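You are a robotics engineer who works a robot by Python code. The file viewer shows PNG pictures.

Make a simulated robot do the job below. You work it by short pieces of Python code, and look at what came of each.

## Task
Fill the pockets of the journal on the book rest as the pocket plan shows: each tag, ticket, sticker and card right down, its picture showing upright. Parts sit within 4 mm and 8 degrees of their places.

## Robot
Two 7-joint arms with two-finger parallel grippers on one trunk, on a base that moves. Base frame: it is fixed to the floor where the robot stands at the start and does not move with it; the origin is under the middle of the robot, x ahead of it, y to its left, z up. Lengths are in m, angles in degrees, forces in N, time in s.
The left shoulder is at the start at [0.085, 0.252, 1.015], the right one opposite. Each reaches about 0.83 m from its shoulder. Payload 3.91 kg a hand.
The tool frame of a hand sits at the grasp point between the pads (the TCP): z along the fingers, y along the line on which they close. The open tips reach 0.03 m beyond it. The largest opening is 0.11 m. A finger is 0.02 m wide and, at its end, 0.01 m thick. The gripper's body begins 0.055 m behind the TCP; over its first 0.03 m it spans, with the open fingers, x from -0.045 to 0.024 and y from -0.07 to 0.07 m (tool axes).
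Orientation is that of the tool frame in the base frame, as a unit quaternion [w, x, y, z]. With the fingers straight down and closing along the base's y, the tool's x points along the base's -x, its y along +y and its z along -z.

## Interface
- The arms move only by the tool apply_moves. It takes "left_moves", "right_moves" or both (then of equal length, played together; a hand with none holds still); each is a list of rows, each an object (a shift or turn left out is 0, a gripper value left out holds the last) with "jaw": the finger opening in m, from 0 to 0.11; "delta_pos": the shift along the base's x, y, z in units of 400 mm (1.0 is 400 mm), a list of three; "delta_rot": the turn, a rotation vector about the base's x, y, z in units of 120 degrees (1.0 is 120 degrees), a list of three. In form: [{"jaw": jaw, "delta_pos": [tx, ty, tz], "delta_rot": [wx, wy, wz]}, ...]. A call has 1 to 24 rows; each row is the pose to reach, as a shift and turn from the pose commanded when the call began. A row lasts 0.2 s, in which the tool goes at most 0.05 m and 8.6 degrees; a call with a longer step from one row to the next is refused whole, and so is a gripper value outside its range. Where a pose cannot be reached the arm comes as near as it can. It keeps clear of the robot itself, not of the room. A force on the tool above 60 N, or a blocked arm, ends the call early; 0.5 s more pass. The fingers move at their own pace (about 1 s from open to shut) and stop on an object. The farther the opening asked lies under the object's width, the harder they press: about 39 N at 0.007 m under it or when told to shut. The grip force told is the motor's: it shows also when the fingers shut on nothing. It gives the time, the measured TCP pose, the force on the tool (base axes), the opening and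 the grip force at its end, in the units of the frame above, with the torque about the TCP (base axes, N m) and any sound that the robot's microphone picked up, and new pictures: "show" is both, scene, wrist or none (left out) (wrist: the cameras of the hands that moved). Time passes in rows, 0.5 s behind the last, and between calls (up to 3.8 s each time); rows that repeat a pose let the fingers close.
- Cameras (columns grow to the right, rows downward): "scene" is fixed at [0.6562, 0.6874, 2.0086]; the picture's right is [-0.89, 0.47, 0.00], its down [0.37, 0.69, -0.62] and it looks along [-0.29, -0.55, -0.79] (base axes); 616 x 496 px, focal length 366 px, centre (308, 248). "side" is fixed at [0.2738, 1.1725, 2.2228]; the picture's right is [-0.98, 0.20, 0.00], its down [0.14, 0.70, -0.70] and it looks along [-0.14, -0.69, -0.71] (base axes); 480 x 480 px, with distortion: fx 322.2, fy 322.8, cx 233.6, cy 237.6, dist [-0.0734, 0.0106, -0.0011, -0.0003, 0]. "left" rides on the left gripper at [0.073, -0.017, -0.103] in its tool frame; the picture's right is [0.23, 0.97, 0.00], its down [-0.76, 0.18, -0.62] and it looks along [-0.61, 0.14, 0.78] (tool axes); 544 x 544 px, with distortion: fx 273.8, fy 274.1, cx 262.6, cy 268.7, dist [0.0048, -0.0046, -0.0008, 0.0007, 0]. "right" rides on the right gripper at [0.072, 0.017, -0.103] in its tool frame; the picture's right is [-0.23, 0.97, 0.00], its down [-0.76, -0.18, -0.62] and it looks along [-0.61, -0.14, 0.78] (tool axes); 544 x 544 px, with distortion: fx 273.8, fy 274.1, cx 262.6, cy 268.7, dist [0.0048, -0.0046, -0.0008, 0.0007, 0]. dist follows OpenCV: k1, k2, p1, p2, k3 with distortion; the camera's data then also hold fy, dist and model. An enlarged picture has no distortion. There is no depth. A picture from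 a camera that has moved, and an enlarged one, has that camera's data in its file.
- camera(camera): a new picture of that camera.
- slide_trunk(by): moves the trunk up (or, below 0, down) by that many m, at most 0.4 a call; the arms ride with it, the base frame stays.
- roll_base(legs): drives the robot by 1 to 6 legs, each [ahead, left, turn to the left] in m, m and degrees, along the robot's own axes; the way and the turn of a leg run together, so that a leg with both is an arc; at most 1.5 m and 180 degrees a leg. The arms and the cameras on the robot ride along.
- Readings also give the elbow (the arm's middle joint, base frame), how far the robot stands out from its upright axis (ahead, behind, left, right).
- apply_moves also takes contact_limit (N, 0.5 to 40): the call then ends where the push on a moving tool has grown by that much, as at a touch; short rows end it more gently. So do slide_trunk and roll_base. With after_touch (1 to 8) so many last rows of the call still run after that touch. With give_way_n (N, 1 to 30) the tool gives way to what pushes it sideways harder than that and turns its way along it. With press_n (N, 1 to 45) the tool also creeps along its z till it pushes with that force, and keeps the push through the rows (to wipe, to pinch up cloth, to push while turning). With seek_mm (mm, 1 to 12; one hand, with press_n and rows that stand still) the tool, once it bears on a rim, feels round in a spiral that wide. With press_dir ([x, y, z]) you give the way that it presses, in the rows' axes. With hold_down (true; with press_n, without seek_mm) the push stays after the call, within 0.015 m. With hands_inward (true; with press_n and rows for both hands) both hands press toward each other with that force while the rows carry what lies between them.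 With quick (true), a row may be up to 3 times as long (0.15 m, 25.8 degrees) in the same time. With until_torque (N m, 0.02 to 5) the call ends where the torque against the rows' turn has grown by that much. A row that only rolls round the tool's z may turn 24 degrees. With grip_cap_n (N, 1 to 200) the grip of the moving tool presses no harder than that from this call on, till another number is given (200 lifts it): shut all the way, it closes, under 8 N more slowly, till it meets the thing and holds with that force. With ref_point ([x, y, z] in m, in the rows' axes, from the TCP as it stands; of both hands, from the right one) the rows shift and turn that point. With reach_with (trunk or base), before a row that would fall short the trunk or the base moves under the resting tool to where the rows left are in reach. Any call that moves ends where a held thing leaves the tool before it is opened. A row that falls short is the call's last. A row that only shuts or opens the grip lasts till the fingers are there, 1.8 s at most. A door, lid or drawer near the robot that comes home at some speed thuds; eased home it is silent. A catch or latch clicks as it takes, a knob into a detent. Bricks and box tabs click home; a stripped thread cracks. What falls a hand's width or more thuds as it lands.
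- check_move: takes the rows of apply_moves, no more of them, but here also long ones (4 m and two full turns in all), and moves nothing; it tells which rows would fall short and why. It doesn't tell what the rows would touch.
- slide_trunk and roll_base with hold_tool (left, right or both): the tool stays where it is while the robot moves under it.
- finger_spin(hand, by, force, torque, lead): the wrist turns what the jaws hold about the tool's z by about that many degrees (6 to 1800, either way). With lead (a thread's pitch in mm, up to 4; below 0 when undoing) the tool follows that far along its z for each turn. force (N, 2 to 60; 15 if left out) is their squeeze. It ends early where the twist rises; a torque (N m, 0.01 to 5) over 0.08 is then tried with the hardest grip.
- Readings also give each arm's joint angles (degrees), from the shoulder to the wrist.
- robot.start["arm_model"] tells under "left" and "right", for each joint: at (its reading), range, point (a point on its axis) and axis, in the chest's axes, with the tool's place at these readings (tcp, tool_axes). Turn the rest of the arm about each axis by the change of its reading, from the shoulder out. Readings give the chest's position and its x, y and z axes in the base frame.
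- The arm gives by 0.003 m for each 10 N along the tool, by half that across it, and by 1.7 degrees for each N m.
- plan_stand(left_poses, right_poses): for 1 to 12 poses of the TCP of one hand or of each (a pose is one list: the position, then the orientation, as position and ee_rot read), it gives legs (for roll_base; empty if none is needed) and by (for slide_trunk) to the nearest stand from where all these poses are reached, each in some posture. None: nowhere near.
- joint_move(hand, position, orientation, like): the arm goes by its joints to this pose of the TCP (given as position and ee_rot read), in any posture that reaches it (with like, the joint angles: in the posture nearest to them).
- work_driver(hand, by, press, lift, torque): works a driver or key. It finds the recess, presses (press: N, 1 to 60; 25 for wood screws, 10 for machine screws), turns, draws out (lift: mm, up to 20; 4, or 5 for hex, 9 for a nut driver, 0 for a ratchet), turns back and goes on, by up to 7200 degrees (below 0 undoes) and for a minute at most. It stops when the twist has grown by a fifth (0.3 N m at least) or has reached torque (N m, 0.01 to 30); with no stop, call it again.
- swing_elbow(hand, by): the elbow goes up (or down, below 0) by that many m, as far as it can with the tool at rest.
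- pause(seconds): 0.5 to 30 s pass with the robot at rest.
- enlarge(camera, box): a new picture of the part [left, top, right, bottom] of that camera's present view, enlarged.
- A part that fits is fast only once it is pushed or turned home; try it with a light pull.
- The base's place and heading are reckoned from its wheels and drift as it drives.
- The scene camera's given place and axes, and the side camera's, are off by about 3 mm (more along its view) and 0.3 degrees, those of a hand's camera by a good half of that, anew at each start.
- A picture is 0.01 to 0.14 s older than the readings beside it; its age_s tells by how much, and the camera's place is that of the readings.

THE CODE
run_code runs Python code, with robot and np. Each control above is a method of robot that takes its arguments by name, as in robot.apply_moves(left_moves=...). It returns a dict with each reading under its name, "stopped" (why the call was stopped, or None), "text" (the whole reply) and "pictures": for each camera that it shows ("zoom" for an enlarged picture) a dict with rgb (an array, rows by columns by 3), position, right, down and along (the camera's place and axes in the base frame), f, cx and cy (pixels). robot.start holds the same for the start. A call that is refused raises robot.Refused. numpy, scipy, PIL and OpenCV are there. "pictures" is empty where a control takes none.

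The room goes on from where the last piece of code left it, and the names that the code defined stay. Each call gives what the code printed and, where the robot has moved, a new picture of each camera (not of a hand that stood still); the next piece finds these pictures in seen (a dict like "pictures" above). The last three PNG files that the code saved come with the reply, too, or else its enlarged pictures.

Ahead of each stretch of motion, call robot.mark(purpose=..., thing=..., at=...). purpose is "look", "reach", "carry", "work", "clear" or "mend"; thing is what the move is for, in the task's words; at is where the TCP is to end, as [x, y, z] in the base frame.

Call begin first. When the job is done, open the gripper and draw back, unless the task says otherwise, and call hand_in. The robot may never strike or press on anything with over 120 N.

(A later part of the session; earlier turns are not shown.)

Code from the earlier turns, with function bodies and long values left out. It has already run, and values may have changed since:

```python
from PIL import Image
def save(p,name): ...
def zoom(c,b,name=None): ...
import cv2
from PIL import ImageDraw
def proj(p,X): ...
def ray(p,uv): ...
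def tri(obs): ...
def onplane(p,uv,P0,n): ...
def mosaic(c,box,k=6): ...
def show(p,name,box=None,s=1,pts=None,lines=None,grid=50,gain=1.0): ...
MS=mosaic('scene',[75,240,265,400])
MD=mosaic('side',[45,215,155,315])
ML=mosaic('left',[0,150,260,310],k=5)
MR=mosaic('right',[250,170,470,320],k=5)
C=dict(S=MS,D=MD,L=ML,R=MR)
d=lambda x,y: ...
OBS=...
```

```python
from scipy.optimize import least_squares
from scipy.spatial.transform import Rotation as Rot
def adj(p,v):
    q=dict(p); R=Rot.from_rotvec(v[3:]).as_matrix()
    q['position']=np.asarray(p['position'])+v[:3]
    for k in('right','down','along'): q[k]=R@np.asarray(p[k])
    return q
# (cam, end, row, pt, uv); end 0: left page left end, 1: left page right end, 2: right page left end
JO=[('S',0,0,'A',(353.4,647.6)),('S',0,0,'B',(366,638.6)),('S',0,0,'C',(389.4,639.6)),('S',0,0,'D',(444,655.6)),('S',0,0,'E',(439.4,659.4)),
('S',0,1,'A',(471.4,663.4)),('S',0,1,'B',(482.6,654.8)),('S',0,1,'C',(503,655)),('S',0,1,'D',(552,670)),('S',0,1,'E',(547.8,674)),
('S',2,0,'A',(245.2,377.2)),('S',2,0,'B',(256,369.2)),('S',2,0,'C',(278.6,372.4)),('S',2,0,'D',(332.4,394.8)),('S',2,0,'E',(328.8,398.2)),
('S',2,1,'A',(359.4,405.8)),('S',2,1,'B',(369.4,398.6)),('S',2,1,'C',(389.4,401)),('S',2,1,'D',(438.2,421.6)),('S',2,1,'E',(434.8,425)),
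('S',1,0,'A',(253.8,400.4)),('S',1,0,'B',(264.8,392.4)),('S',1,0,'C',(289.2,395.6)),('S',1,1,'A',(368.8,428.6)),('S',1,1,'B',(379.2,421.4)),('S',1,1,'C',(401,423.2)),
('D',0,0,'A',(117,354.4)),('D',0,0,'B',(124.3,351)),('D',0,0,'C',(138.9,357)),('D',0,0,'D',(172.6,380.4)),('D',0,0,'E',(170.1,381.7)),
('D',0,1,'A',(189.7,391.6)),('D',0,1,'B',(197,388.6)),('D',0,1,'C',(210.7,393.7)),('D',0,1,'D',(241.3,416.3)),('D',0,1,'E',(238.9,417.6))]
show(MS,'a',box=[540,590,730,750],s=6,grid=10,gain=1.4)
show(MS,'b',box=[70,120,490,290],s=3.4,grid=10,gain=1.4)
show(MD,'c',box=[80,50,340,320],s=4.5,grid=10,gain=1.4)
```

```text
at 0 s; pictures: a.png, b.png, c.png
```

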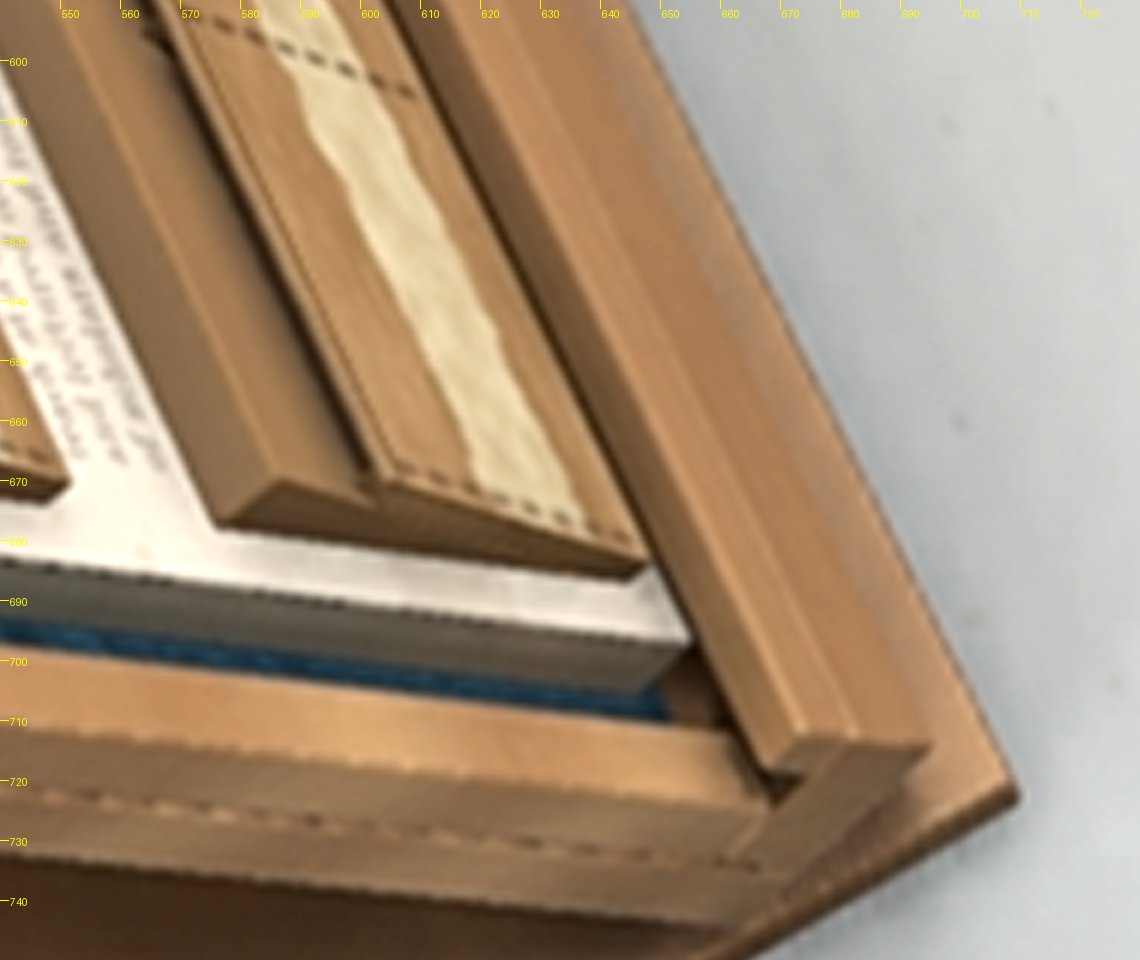

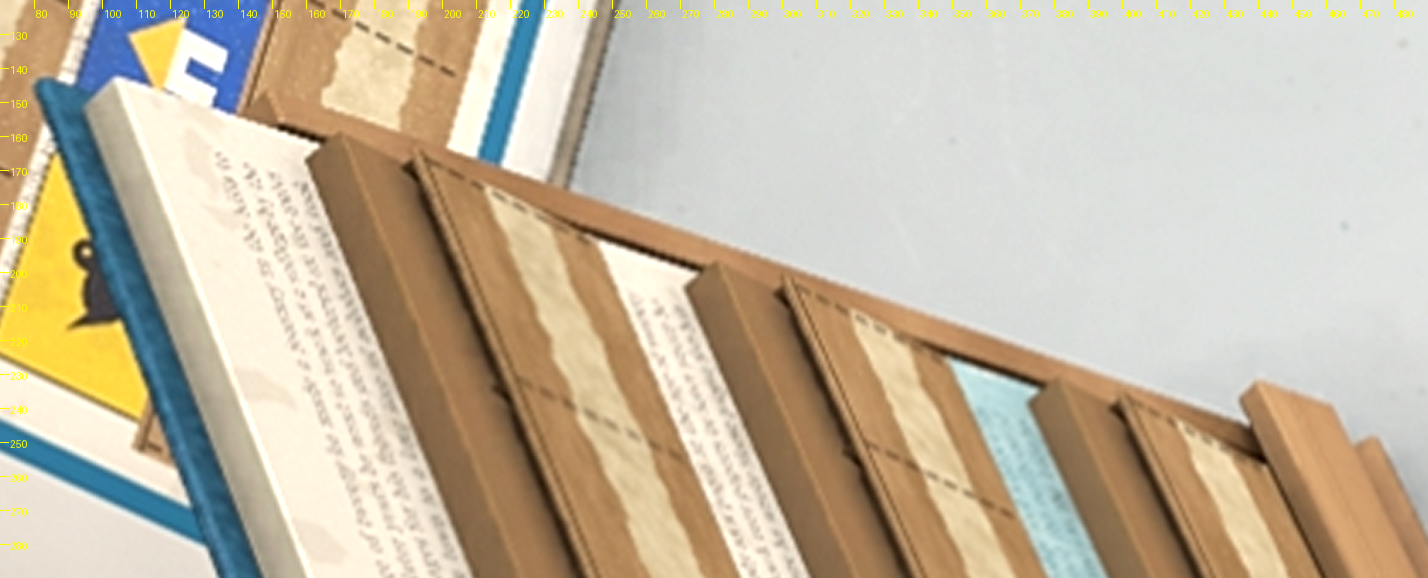

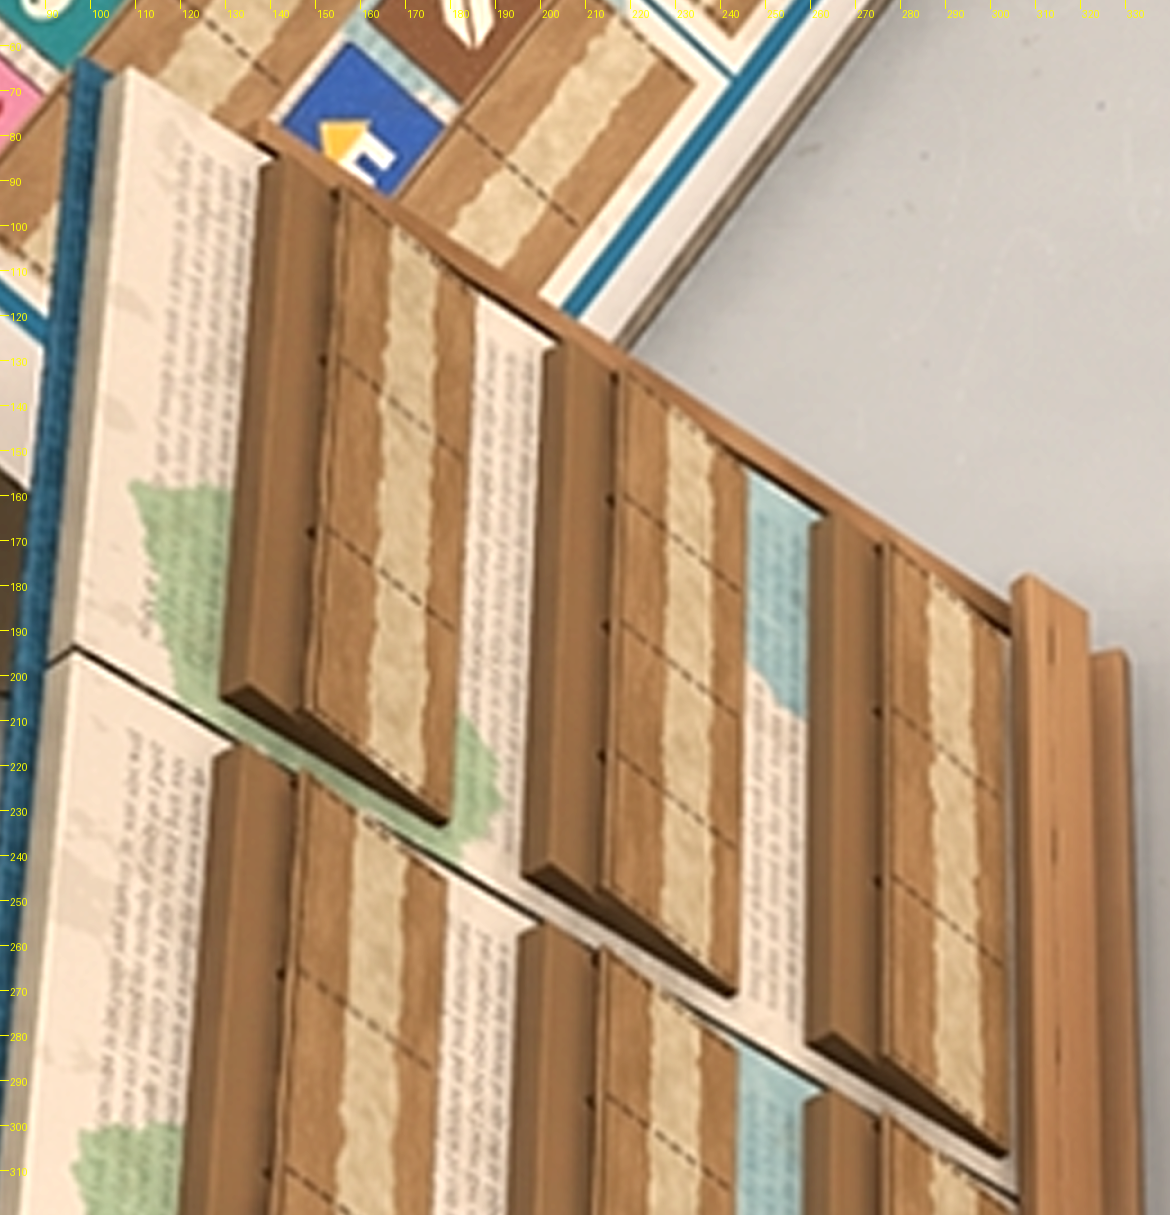

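```python
a_=lambda x,y:(540+x/6,590+y/6); b_=lambda x,y:(70+x/3.4,120+y/3.4); c_=lambda x,y:(80+x/4.5,50+y/4.5)
JO+=[('S',0,2,'A',a_(217,527)),('S',0,2,'B',a_(278,476)),('S',0,2,'C',a_(395,481)),('S',0,2,'D',a_(650,562)),('S',0,2,'E',a_(628,580)),
('S',3,0,'A',b_(306,159)),('S',3,0,'B',b_(344,133)),('S',3,0,'C',b_(424,151)),('S',3,1,'A',b_(686,286)),('S',3,1,'B',b_(718,261)),('S',3,1,'C',b_(794,278)),
('S',3,2,'A',b_(1030,401)),('S',3,2,'B',b_(1062,377)),('S',3,2,'C',b_(1131,395)),
('D',2,0,'A',c_(220,695)),('D',2,0,'B',c_(248,683)),('D',2,0,'C',c_(312,710)),('D',2,0,'D',c_(449,820)),('D',2,0,'E',c_(440,827)),
('D',2,1,'A',c_(522,875)),('D',2,1,'B',c_(549,863)),('D',2,1,'C',c_(609,887)),('D',2,1,'D',c_(739,991)),('D',2,1,'E',c_(729,998)),
('D',2,2,'A',c_(805,1043)),('D',2,2,'B',c_(832,1031)),('D',2,2,'C',c_(888,1054)),('D',2,2,'D',c_(1010,1152)),('D',2,2,'E',c_(1001,1158)),
('D',3,0,'A',c_(259,167)),('D',3,1,'A',c_(542,350)),('D',3,2,'A',c_(810,525)),('D',1,0,'A',c_(213,757)),('D',1,0,'B',c_(240,745)),('D',1,1,'A',c_(517,934)),('D',1,1,'B',c_(543,922)),('D',1,2,'A',c_(803,1102)),('D',1,2,'B',c_(829,1091))]
def jframe(yaw,tilt):
    U=np.array([-np.sin(yaw),np.cos(yaw),0]);F=np.array([np.cos(yaw),np.sin(yaw),0])
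    S=F*np.cos(tilt)+np.array([0,0,np.sin(tilt)]);N=-F*np.sin(tilt)+np.array([0,0,np.cos(tilt)])
    return U,S,N,F
def jpt(j,end,row,pt):
    U,S,N,F=jframe(j[3],j[4]); pitch=j[5]
    wo,wi=(j[8],j[9]) if row==1 else (j[6],j[7])
    u=[wo,wi,-wi,-wo][end]
    s,n=dict(A=(j[10],0),B=(j[11],j[12]),C=(j[13],j[14]),D=(j[15],j[16]),E=(0,0))[pt]
    return j[:3]+U*u+S*(s+pitch*(2-row))+N*n
free=[k for k in OBS if not k.startswith('w')]
X0=np.array([tri([(C[c],np.array(uv)) for c,uv in OBS[k].items()])[0] for k in free])
j0=np.array([0.82,-0.10,0.83,0.11,1.06,0.0735,0.166,0.01,0.166,0.01,0.048,0.047,0.01,0.036,0.01,0,0.003])
def res(x):
    cams={c:adj(C[c],x[6*i:6*i+6]) for i,c in enumerate('SDLR')}
    j=x[24:41];X=x[41:].reshape(-1,3);r=[]
    for i,c in enumerate('SDLR'):
        k=1 if c in'SD' else 0.55
        r+=list(x[6*i:6*i+3]/(0.003*k))+list(x[6*i+3:6*i+6]/(np.radians(0.25)*k))
    for c,e,row,pt,uv in JO: r+=list((proj(cams[c],jpt(j,e,row,pt))-uv)/0.6)
    for k,P in zip(free,X):
        for c,uv in OBS[k].items(): r+=list((proj(cams[c],P)-uv)/1.2)
    P=dict(zip(free,X))
    for grp in(['scrA','scrB'],['rk_nr','rk_nl','rk_fl','rk_fr'],['cat1','cat2','hou1','hou2','flo1','flo2','lea1','lea2']):
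        zz=np.array([P[g][2] for g in grp]); r+=list((zz-zz.mean())/0.0004)
    return np.array(r)
sol=least_squares(res,np.r_[np.zeros(24),j0,X0.ravel()],x_scale=0.001)
x=sol.x;print(np.sqrt(np.mean(sol.fun**2)))
for i,c in enumerate('SDLR'): print(c,x[6*i:6*i+3]*1000,np.degrees(x[6*i+3:6*i+6]))
J=x[24:41];print(J[:3],np.degrees(J[3:5]),J[5:]*1000)
PP=dict(zip(free,x[41:].reshape(-1,3)))
for k in PP: print(k,PP[k])
CA={c:adj(C[c],x[6*i:6*i+6]) for i,c in enumerate('SDLR')}
cov=np.linalg.inv(sol.jac.T@sol.jac);print(np.sqrt(np.diag(cov))[24:41]*1000)
```

```text
0.5341231731938438
S [-1.5107  2.2181 -0.1307] [ 0.1045  0.0022 -0.0586]
D [ 2.1397 -0.9315  0.3427] [ 0.1263 -0.0548 -0.0538]
L [ 0.3869 -0.5138 -0.4824] [-0.1562 -0.0358  0.1417]
R [-0.5772  0.1246  0.4182] [ 0.092   0.0283 -0.0604]
[ 0.8215 -0.0919  0.8361] [ 6.2934 62.034 ] [ 73.9723 167.2857   8.328  167.2362   8.4074  53.4927  52.2425   6.5106  38.9916   8.2451  -0.1048   2.7325]
scrA [ 0.6507 -0.3037  0.8151]
scrB [0.6088 0.074  0.8151]
scrC [0.9474 0.091  0.8031]
cat1 [0.5854 0.0273 0.8682]
cat2 [0.5798 0.0709 0.8683]
hou1 [ 0.6165 -0.2514  0.8681]
hou2 [ 0.6115 -0.2072  0.8682]
flo1 [ 0.6098 -0.195   0.8685]
flo2 [ 0.6052 -0.1515  0.8682]
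lea1 [ 0.7317 -0.2948  0.8682]
lea2 [ 0.7268 -0.2503  0.8682]
rk_nr [ 0.6115 -0.3177  0.8146]
rk_nl [0.567  0.0795 0.8145]
rk_fl [0.703  0.0944 0.8147]
rk_fr [ 0.7481 -0.3022  0.8146]
rest_nl [0.7811 0.0927 0.8018]
pg_tl [0.9138 0.0903 1.038 ]
pg_tr [ 0.9492 -0.2468  1.0452]
pg_tm [ 0.931  -0.0807  1.0402]
[1.8566 2.0329 2.6728 1.783  2.2409 0.2214 0.4729 0.1219 0.4721 0.134  0.2383 0.2573 0.1417 0.2444 0.1469 0.2476 0.1838]
at 0 s; pictures: none, as the robot has not moved
```

```python
p1=zoom('side',[125,130,315,370],'s_rob'); p2=zoom('scene',[180,70,460,390],'c_rob')
MP=mosaic('scene',[15,168,140,300])
show(MP,'plan',gain=1.3)
```

```text
at 0 s; pictures: s_rob.png, c_rob.png, plan.png
```

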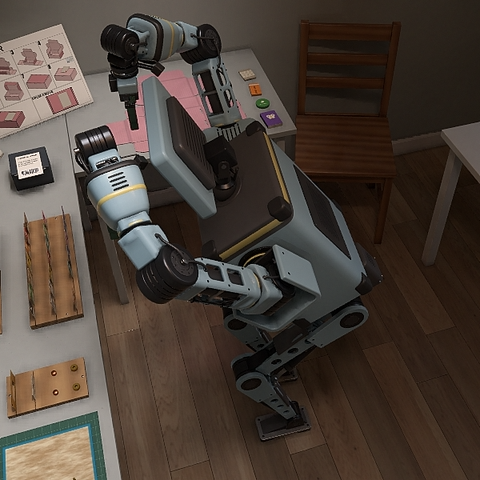

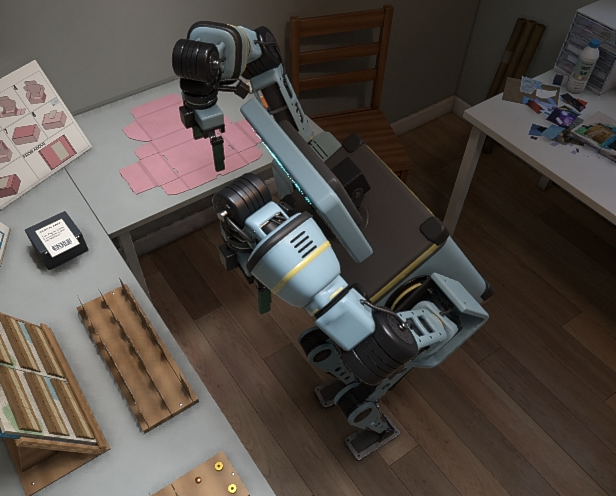

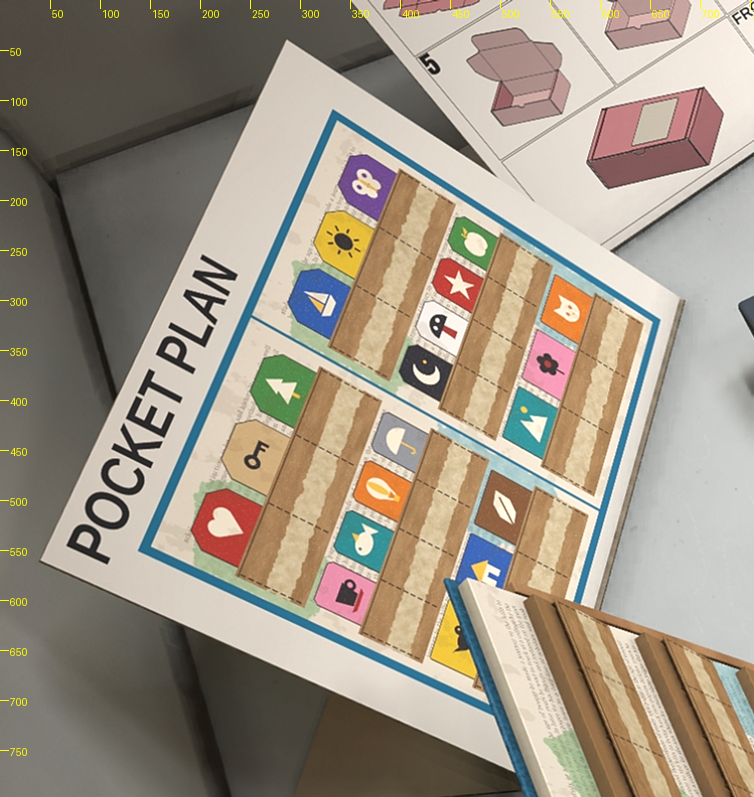

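```python
def ortho(p,P0,e1,e2,r1,r2,res=0.00025):
    a=np.arange(r1[0],r1[1],res*np.sign(r1[1]-r1[0]));b=np.arange(r2[0],r2[1],res*np.sign(r2[1]-r2[0]))
    X=np.asarray(P0)+a[None,:,None]*e1+b[:,None,None]*e2
    uv=proj(p,X).astype(np.float32)
    return cv2.remap(p['rgb'],uv[...,0],uv[...,1],cv2.INTER_CUBIC),a,b
def ticks(im,a,b,step=0.01,gain=1.3):
    I=Image.fromarray(np.clip(im*gain,0,255).astype(np.uint8));D=ImageDraw.Draw(I)
    for v in np.arange(np.ceil(a.min()/step)*step,a.max(),step):
        x=(v-a[0])/(a[1]-a[0]);D.line([(x,0),(x,7)],fill=(255,255,0));D.text((x+2,6),'%d'%round(v*1000),fill=(255,255,0))
    for v in np.arange(np.ceil(b.min()/step)*step,b.max(),step):
        y=(v-b[0])/(b[1]-b[0]);D.line([(0,y),(7,y)],fill=(255,255,0));D.text((9,y-5),'%d'%round(v*1000),fill=(255,255,0))
    return np.array(I)
ez=np.array([0,0,1.])
ru=(PP['rk_nl']-PP['rk_nr'])+(PP['rk_fl']-PP['rk_fr']);ru[2]=0;ru/=np.linalg.norm(ru);rf=np.cross(ru,ez)
RC=np.mean([PP[k] for k in('rk_nl','rk_nr','rk_fl','rk_fr')],0);print(RC,np.degrees(np.arctan2(rf[1],rf[0])))
for k in PP: print(k,np.array([(PP[k]-RC)@e for e in(ru,rf,ez)])*1000)
rows=[]
for f in(-0.057,0.0,0.057):
    for c in 'LR':
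        im,a,b=ortho(CA[c],RC+rf*f,ru,ez,(0.21,-0.21),(0.062,-0.005),res=0.0003);rows.append(ticks(im,a,b))
Image.fromarray(np.vstack(rows)).save('a.png')
Hm=cv2.getPerspectiveTransform(np.float32([(141,551),(333,111),(659,318),(604,510)]),np.float32([(100,100),(1100,100),(1100,780),(600,780)])) if False else None
Hm=cv2.getPerspectiveTransform(np.float32([(250,316),(333,111),(659,318),(604,510)]),np.float32([(600,100),(1100,100),(1100,780),(600,780)]))
Image.fromarray(np.clip(cv2.warpPerspective(MP['rgb'],Hm,(1200,850))*1.3,0,255).astype(np.uint8)).save('b.png')
```

```text
[ 0.6574 -0.1115  0.8146] 6.438163880109824
scrA [-190.2089  -28.1698    0.4863]
scrB [189.8176 -27.5063   0.4611]
scrC [168.6819 310.9503 -11.5444]
cat1 [146.0248 -55.9607  53.6202]
cat2 [189.95   -56.6271  53.7112]
hou1 [-134.4018  -56.3462   53.549 ]
hou2 [-89.9608 -56.3263  53.595 ]
flo1 [-77.6    -56.6458  53.8645]
flo2 [-33.8853 -56.3013  53.5913]
lea1 [-190.4874   53.3507   53.5981]
lea2 [-145.662    53.4727   53.5567]
rk_nr [-199.7936  -68.7548   -0.0313]
rk_nl [199.8949 -68.3886  -0.1184]
rk_fl [199.5413  68.3886   0.0959]
rk_fr [-199.6426   68.7548    0.0539]
rest_nl [189.0091 145.7973 -12.7843]
pg_tl [171.7906 277.4335 223.3853]
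pg_tr [-167.1437  274.8128  230.6379]
pg_tm [ -0.0642 275.3233 225.6137]
at 0 s; pictures: a.png, b.png
```

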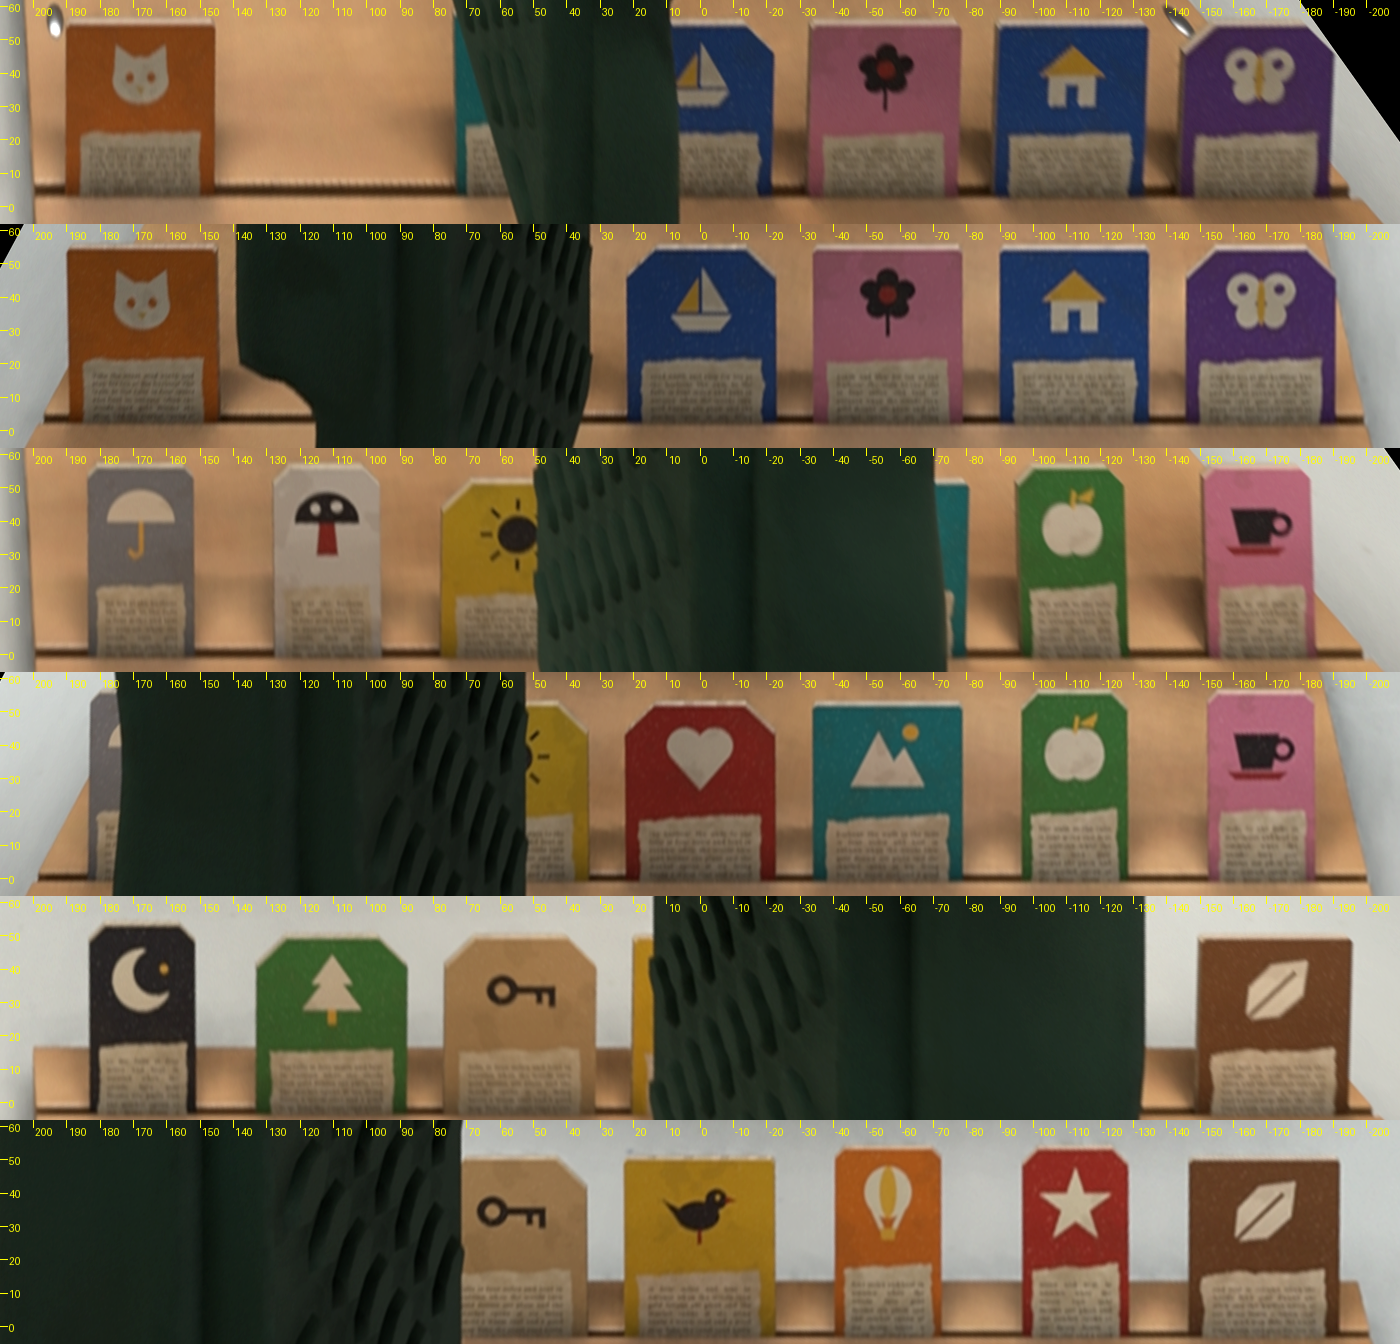

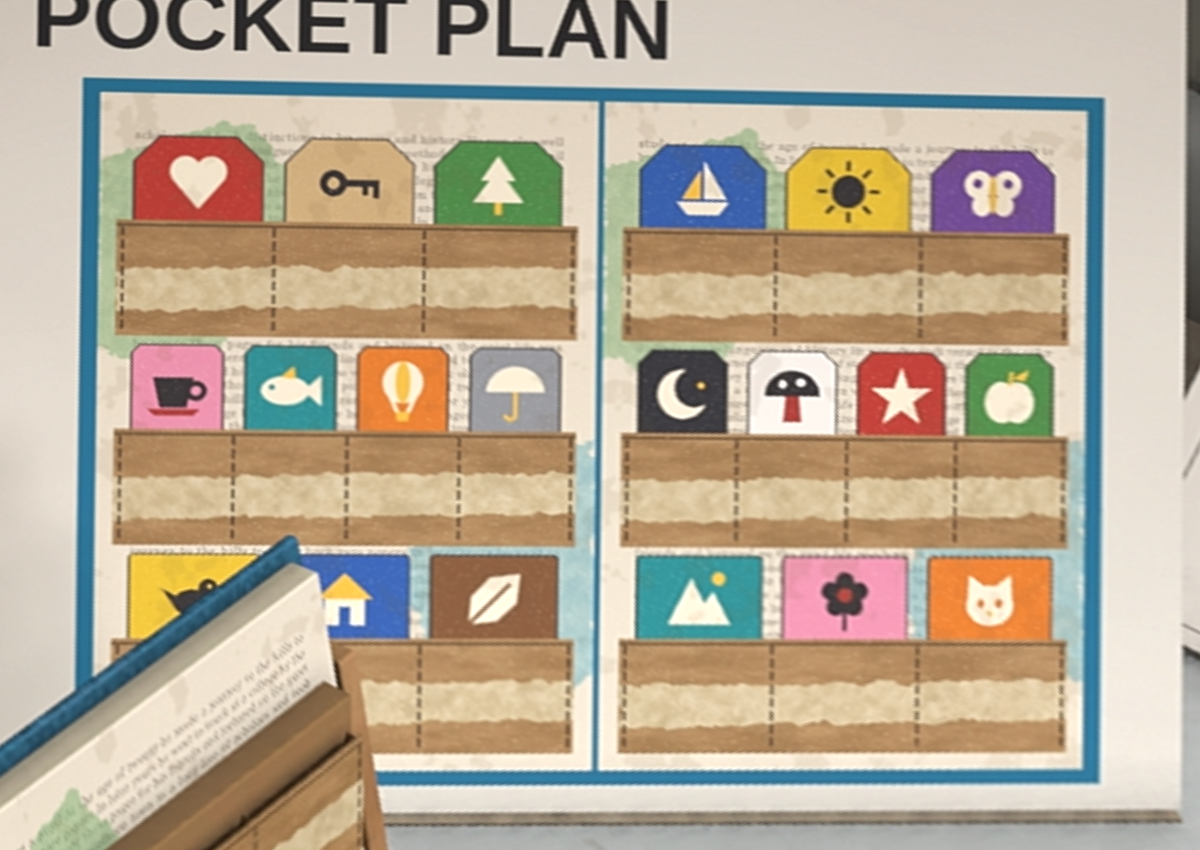

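```python
def q2R(q): return Rot.from_quat([q[1],q[2],q[3],q[0]]).as_matrix()
def totool(p,pos,q):
    R=q2R(q);t=dict(p);t['position']=R.T@(np.asarray(p['position'])-pos)
    for k in('right','down','along'): t[k]=R.T@np.asarray(p[k])
    return t
S0=robot.start
F1=mosaic('right',[50,215,200,350],k=4);F2=mosaic('right',[350,170,520,320],k=4)
T1=totool(F1,np.array(S0['right_position']),S0['right_ee_rot']);T2=totool(F2,np.array(S0['right_position']),S0['right_ee_rot'])
print({k:v for k,v in T1.items() if k!='rgb'})
ex,ey=np.eye(3)[:2]
o1=ticks(*ortho(T1,-ey*0.055,ex,ez,(-0.025,0.025),(0.04,-0.06),res=0.000125),gain=3.5)
o2=ticks(*ortho(T2,ey*0.055,ex,ez,(-0.025,0.025),(0.04,-0.06),res=0.000125),gain=3.5)
Image.fromarray(np.hstack([o1,o2])).save('a.png')
def fbox(sg,w=0.055): 
    return [[(x,sg*y,0.03) for x,y in[(-.01,w),(.01,w),(.01,w+.01),(-.01,w+.01),(-.01,w)]],[(.01,sg*w,.03),(.01,sg*w,-.05)],[(-.01,sg*w,.03),(-.01,sg*w,-.05)],[(.01,sg*(w+.01),.03),(.01,sg*(w+.01),-.05)]]
show(T1,'b',s=1.6,gain=3,lines=fbox(-1));show(T2,'c',s=1.6,gain=3,lines=fbox(1))
```

```text
{'position': array([ 0.0702,  0.0151, -0.1031]), 'right': array([-0.2239,  0.9745,  0.0011]), 'down': array([-0.7616, -0.1742, -0.6241]), 'along': array([-0.6081, -0.1406,  0.7813]), 'f': np.float64(1093.35), 'cx': 850, 'cy': 214, 'age_s': 0.041}
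at 0 s; pictures: a.png, b.png, c.png
```

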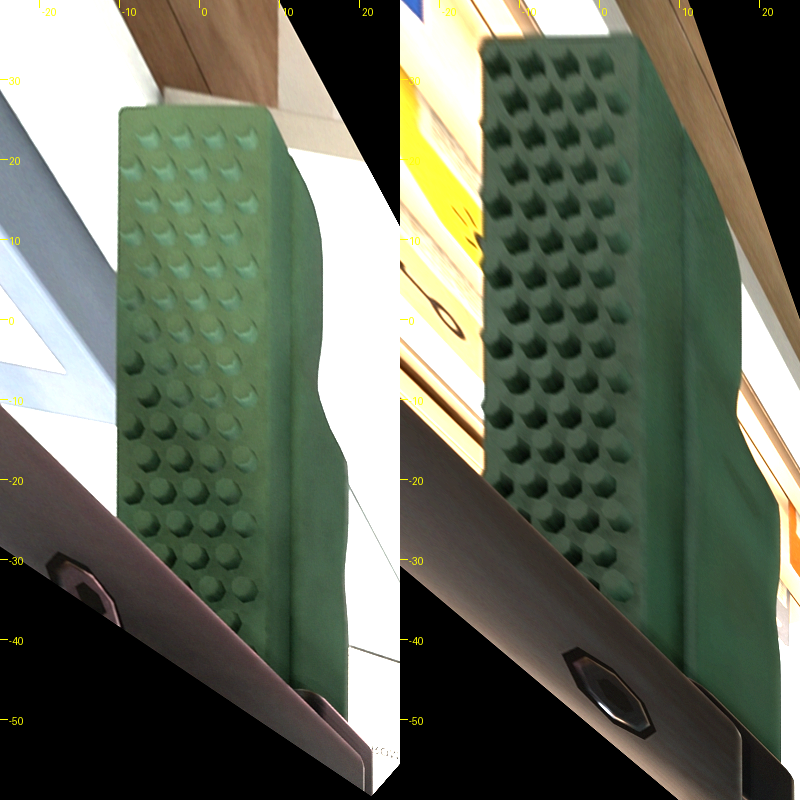

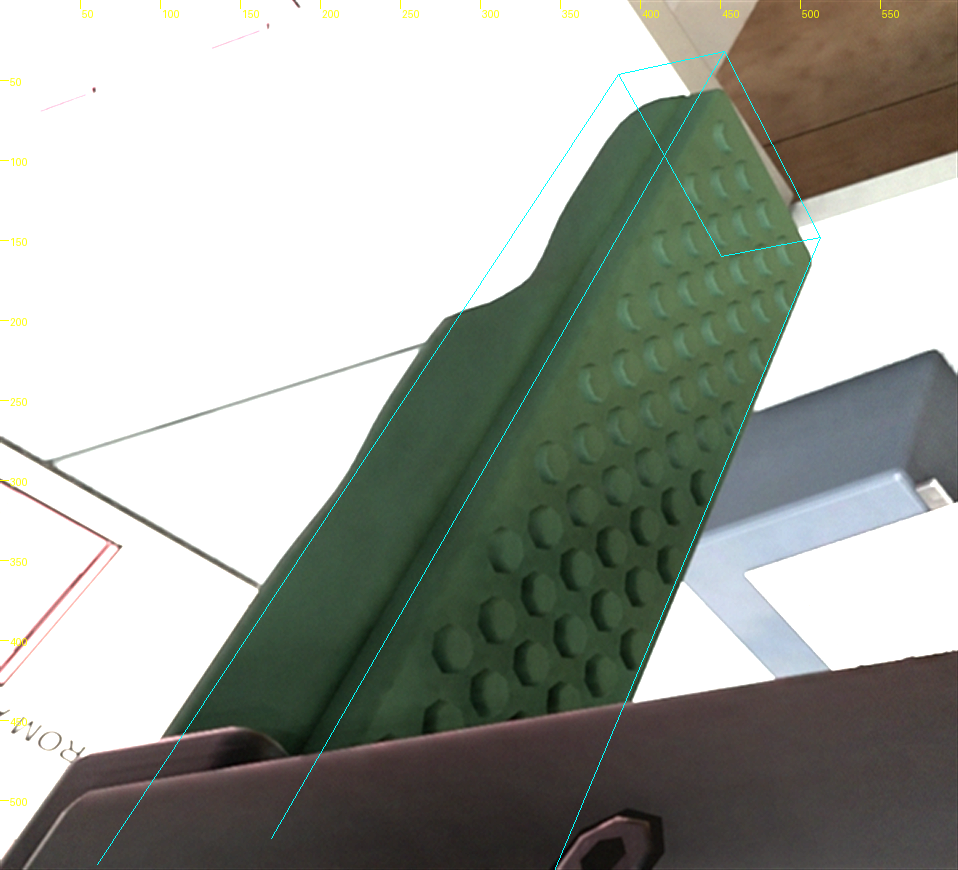

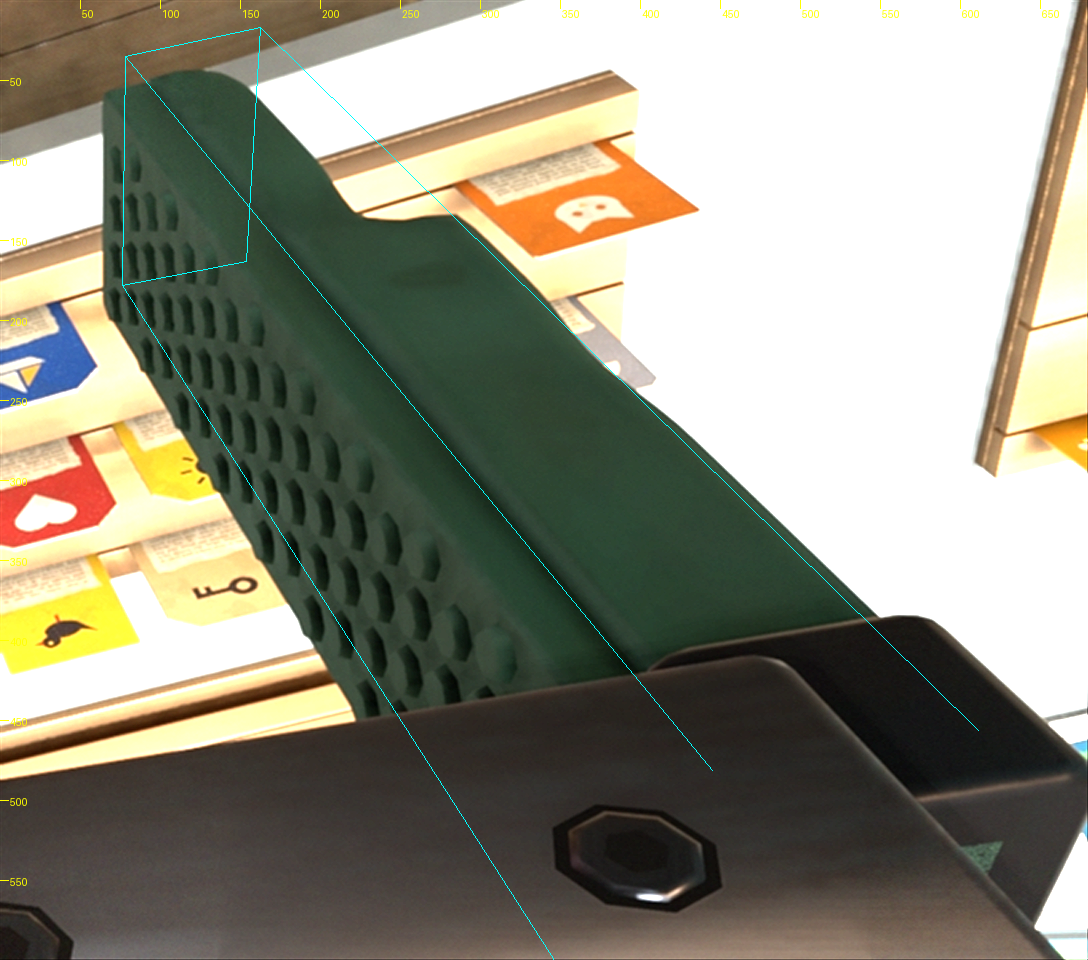

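```python
for c in('left','right'):
    print({k:v for k,v in S0['pictures'][c].items() if k!='rgb'})
    print(S0[c+'_position'],S0[c+'_ee_rot'])
r=robot.camera(camera='right');print(r['text']);print({k:v for k,v in r['pictures']['right'].items() if k!='rgb'});print([k for k in r])
def R2q(R):
    q=Rot.from_matrix(R).as_quat();q=np.r_[q[3],q[:3]];return q if q[np.argmax(abs(q))]>0 else -q
def toolR(pitch,yaw,flip=False):
    # pitch: fingers turned from straight down toward ahead
    R=Rot.from_euler('z',yaw,degrees=True).as_matrix()@Rot.from_euler('y',-pitch,degrees=True).as_matrix()@np.diag([-1,1,-1.])
    return R@np.diag([-1,-1,1.]) if flip else R
U,S,N,F=jframe(J[3],J[4])
for flip in(False,True):
  for al in(45,60):
    poses=[]
    for u in(-0.168,0.168):
        for f in(-0.055,0.055):
            R=toolR(al,6.4,flip);poses.append(list(RC+ru*u+rf*f+ez*0.04-R[:,2]*0.025)+list(R2q(R)))
    for u in(-0.14,0.14):
        for s in(0.07,0.25):
            R=toolR(al-20,6.4,flip);poses.append(list(J[:3]+U*u+S*s+N*0.012-R[:,2]*0.025)+list(R2q(R)))
    for h in('right','left'):
        r=robot.plan_stand(**{h+'_poses':[[float(v) for v in p] for p in poses]});print(flip,al,h,r['text'])
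```

```text
{'position': array([0.3492, 0.0797, 1.302 ]), 'right': array([-0.2278,  0.9738, -0.0002]), 'down': array([0.7614, 0.1782, 0.6233]), 'along': array([ 0.6069,  0.1418, -0.782 ]), 'f': 273.8, 'cx': 262.6, 'cy': 268.7, 'fy': 274.1, 'dist': array([ 0.0048, -0.0046, -0.0008,  0.0007,  0.    ]), 'model': 'radial', 'age_s': 0.027}
[0.4216, 0.097, 1.1998] [0.0, -0.001, 1.0, 0.0]
{'position': array([ 0.2829, -0.2325,  1.3392]), 'right': array([ 0.2258,  0.9741, -0.0011]), 'down': array([ 0.7613, -0.1757,  0.6241]), 'along': array([ 0.6078, -0.1418, -0.7813]), 'f': 273.8, 'cx': 262.6, 'cy': 268.7, 'fy': 274.1, 'dist': array([ 0.0048, -0.0046, -0.0008,  0.0007,  0.    ]), 'model': 'radial', 'age_s': 0.041}
[0.3531, -0.2477, 1.2361] [0.0, 0.001, 1.0, 0.0]
taken
{'position': array([ 0.2829, -0.2325,  1.3392]), 'right': array([ 0.2258,  0.9741, -0.0011]), 'down': array([ 0.7613, -0.1757,  0.6241]), 'along': array([ 0.6078, -0.1418, -0.7813]), 'f': 273.8, 'cx': 262.6, 'cy': 268.7, 'fy': 274.1, 'dist': array([ 0.0048, -0.0046, -0.0008,  0.0007,  0.    ]), 'model': 'radial', 'age_s': 0.041}
['stopped', 'text', 'taken', 'pictures']
False 45 right legs: [[0.3, 0.075, 0.0], [0.0, 0.0, 15.0]]
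by: 0.2
False 45 left legs: [[0.3, -0.375, 0.0]]
by: 0.2
False 60 right legs: [[0.225, 0.075, 0.0], [0.0, 0.0, 15.0]]
by: 0.2
False 60 left legs: [[0.3, -0.3, 0.0]]
by: 0.2
True 45 right legs: [[0.3, 0.15, 0.0]]
by: 0.2
True 45 left legs: [[0.3, -0.375, 0.0]]
by: 0.2
True 60 right legs: [[0.3, 0.075, 0.0]]
by: 0.2
True 60 left legs: [[0.3, -0.3, 0.0]]
by: 0.2
at 0 s; pictures: scene, side
```

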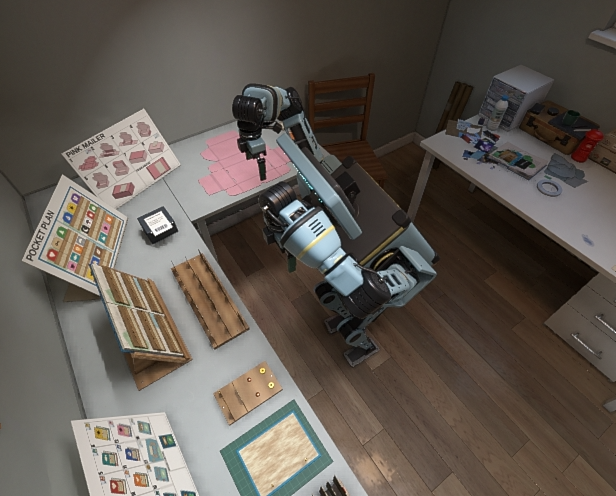

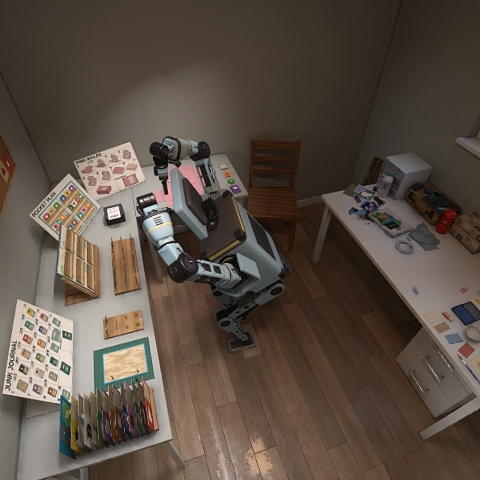

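```python
AM=S0['arm_model']
def fk(h,q):
    m=AM[h];T=np.eye(4);pts=[];axs=[]
    for i in range(7):
        a=np.array(m['axis'][i]);a/=np.linalg.norm(a);p=np.array(m['point'][i])
        pts.append(T[:3,:3]@p+T[:3,3]);axs.append(T[:3,:3]@a)
        R=Rot.from_rotvec(a*np.radians(q[i]-m['at'][i])).as_matrix();M=np.eye(4);M[:3,:3]=R;M[:3,3]=p-R@p;T=T@M
    R0=np.array(m['tool_axes']).T
    return T[:3,:3]@np.array(m['tcp'])+T[:3,3],T[:3,:3]@R0,np.array(pts),np.array(axs)
def ik(h,pos,R,q0,it=60,qref=None):
    q=np.array(q0,float);lo,hi=np.array(AM[h]['range']).T
    for k in range(it):
        p,Rt,pts,axs=fk(h,q);e=np.r_[pos-p,0.2*Rot.from_matrix(R@Rt.T).as_rotvec()]
        Jm=np.vstack([np.cross(axs,p-pts).T,0.2*axs.T]);Ji=Jm.T@np.linalg.inv(Jm@Jm.T+1e-4*np.eye(6))
        dq=np.degrees(Ji@e)
        if k<it-10:
            g=-8*((q-(lo+hi)/2)/((hi-lo)/2))**5 if qref is None else 0.2*(qref-q)
            dq+=(np.eye(7)-Ji@Jm)@g
        dq*=min(1,15/max(abs(dq).max(),1e-9));q=np.clip(q+dq,lo,hi)
    return q,np.linalg.norm(e),min((q-lo).min(),(hi-q).min())
Rc=np.array(S0['chest axes']).T;pc=np.array(S0['chest position'])
p,R,pts,_=fk('right',S0['right_joint angles']);print(pc+Rc@p,Rc@R,pc+pts@Rc.T)
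print(fk('right',[0,0,0,0,0,0,0])[2], fk('right',[0,0,0,90,0,0,0])[:3])
def keyposes(al,flip):
    P=[]
    for u in(-0.168,0.168):
        for f in(-0.055,0.055):
            R=toolR(al,6.4,flip);P.append((RC+ru*u+rf*f+ez*0.04-R[:,2]*0.025,R))
    for u in(-0.14,0.14):
        for s in(0.07,0.25):
            R=toolR(al-20,6.4,flip);P.append((J[:3]+U*u+S*s+N*0.012-R[:,2]*0.025,R))
    return P
for al in(50,55,60):
    for flip in (False,True):
        P=keyposes(al,flip)
        r=robot.plan_stand(right_poses=[[float(v) for v in list(p)+list(R2q(R))] for p,R in P]);print(al,flip,r['text'].replace('\n',' '))
# the table's front edge
for uv in[(1000,60),(1300,137),(700,28+33)]: pass
e1=onplane(CA['S'],np.array([(870,155),(1147,575)]),[0,0,0.7985],ez);print(e1)
```

```text
[ 0.354  -0.2479  1.2363] [[-0.9999  0.0007 -0.0003]
 [ 0.0007  1.      0.0017]
 [ 0.0003  0.0017 -0.9999]] [[ 0.0847 -0.1816  1.0154]
 [ 0.0847 -0.2516  1.0154]
 [ 0.0977 -0.3116  1.094 ]
 [ 0.148  -0.4326  1.2891]
 [ 0.2169 -0.3856  1.3492]
 [ 0.354  -0.2482  1.4263]
 [ 0.354  -0.2481  1.3713]]
[[ 0.02   -0.182   0.    ]
 [ 0.02   -0.252   0.    ]
 [ 0.02   -0.2521 -0.0998]
 [ 0.0499 -0.252  -0.3328]
 [ 0.0199 -0.252  -0.4312]
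 [ 0.0199 -0.252  -0.64  ]
 [ 0.0199 -0.252  -0.695 ]] (array([ 0.5472, -0.252 , -0.3629]), array([[-0.0001, -0.0001,  1.    ],
       [ 0.    ,  1.    ,  0.0001],
       [-1.    ,  0.    , -0.0001]]), array([[ 0.02  , -0.182 ,  0.    ],
       [ 0.02  , -0.252 ,  0.    ],
       [ 0.02  , -0.2521, -0.0998],
       [ 0.0499, -0.252 , -0.3328],
       [ 0.1483, -0.252 , -0.3628],
       [ 0.3571, -0.252 , -0.3629],
       [ 0.4121, -0.252 , -0.3629]]))
50 False legs: [[0.3, 0.075, 0.0]] by: 0.2
50 True legs: [[0.3, 0.075, 0.0]] by: 0.2
55 False legs: [[0.3, 0.075, 0.0]] by: 0.2
55 True legs: [[0.3, 0.075, 0.0]] by: 0.2
60 False legs: [[0.225, 0.075, 0.0], [0.0, 0.0, 15.0]] by: 0.2
60 True legs: [[0.3, 0.075, 0.0]] by: 0.2
[[ 0.5715 -0.2392  0.7985]
 [ 0.5284  0.1249  0.7985]]
at 0 s; pictures: scene, side
```

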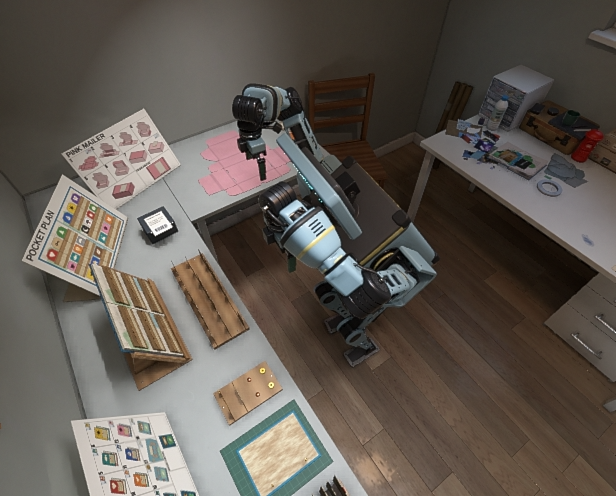

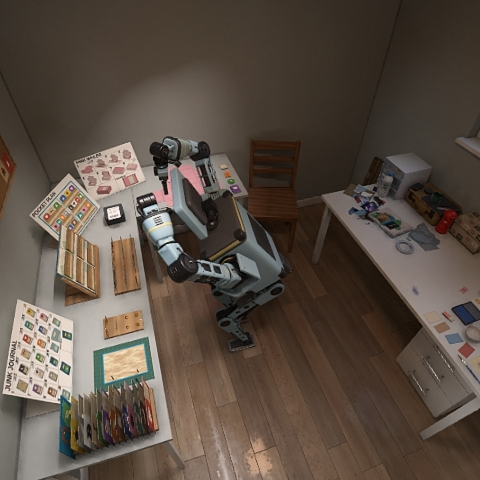

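```python
robot.mark(purpose='reach',thing='the tags, tickets, stickers and cards in the rack',at=[0.353,-0.248,1.436])
r=robot.slide_trunk(by=0.2);print(r['text']);last=r
```

```text
clock: 3.0
left_position: [0.4234, 0.097, 1.3987]
left_ee_rot: [0.0, -0.001, 1.0, -0.002]
left_contact_force: [0.7, -0.6, 0.8]
left_wrist_torque: [-0.03, 0.01, -0.03]
left_width: 0.1101
left_gripper_force: 0.1
left_joint angles: [149.0, 17.8, -88.5, 70.8, 126.3, -115.0, 62.1]
left_elbow: [0.2743, 0.3225, 1.4425]
right_position: [0.3557, -0.248, 1.4349]
right_ee_rot: [-0.003, 0.0, 1.0, -0.003]
right_contact_force: [0.5, 0.1, 0.1]
right_wrist_torque: [0.01, 0.01, 0.0]
right_width: 0.1101
right_gripper_force: 0.0
right_joint angles: [0.9, 146.9, 52.5, 83.7, -34.4, 110.3, -140.2]
right_elbow: [0.1313, -0.4147, 1.4957]
trunk travel left (down, up): [-0.475, 0.039]
robot x, y, heading: [-0.0012, -0.0016, -0.1]
stands out: [0.474, 0.28, 0.393, 0.495]
chest position: [0.0162, 0.0007, 1.225]
chest axes: [[0.9593, 0.0, -0.2825], [0.0, 1.0, -0.0001], [0.2825, 0.0001, 0.9593]]
at 3 s; pictures: scene, right, left, side
```

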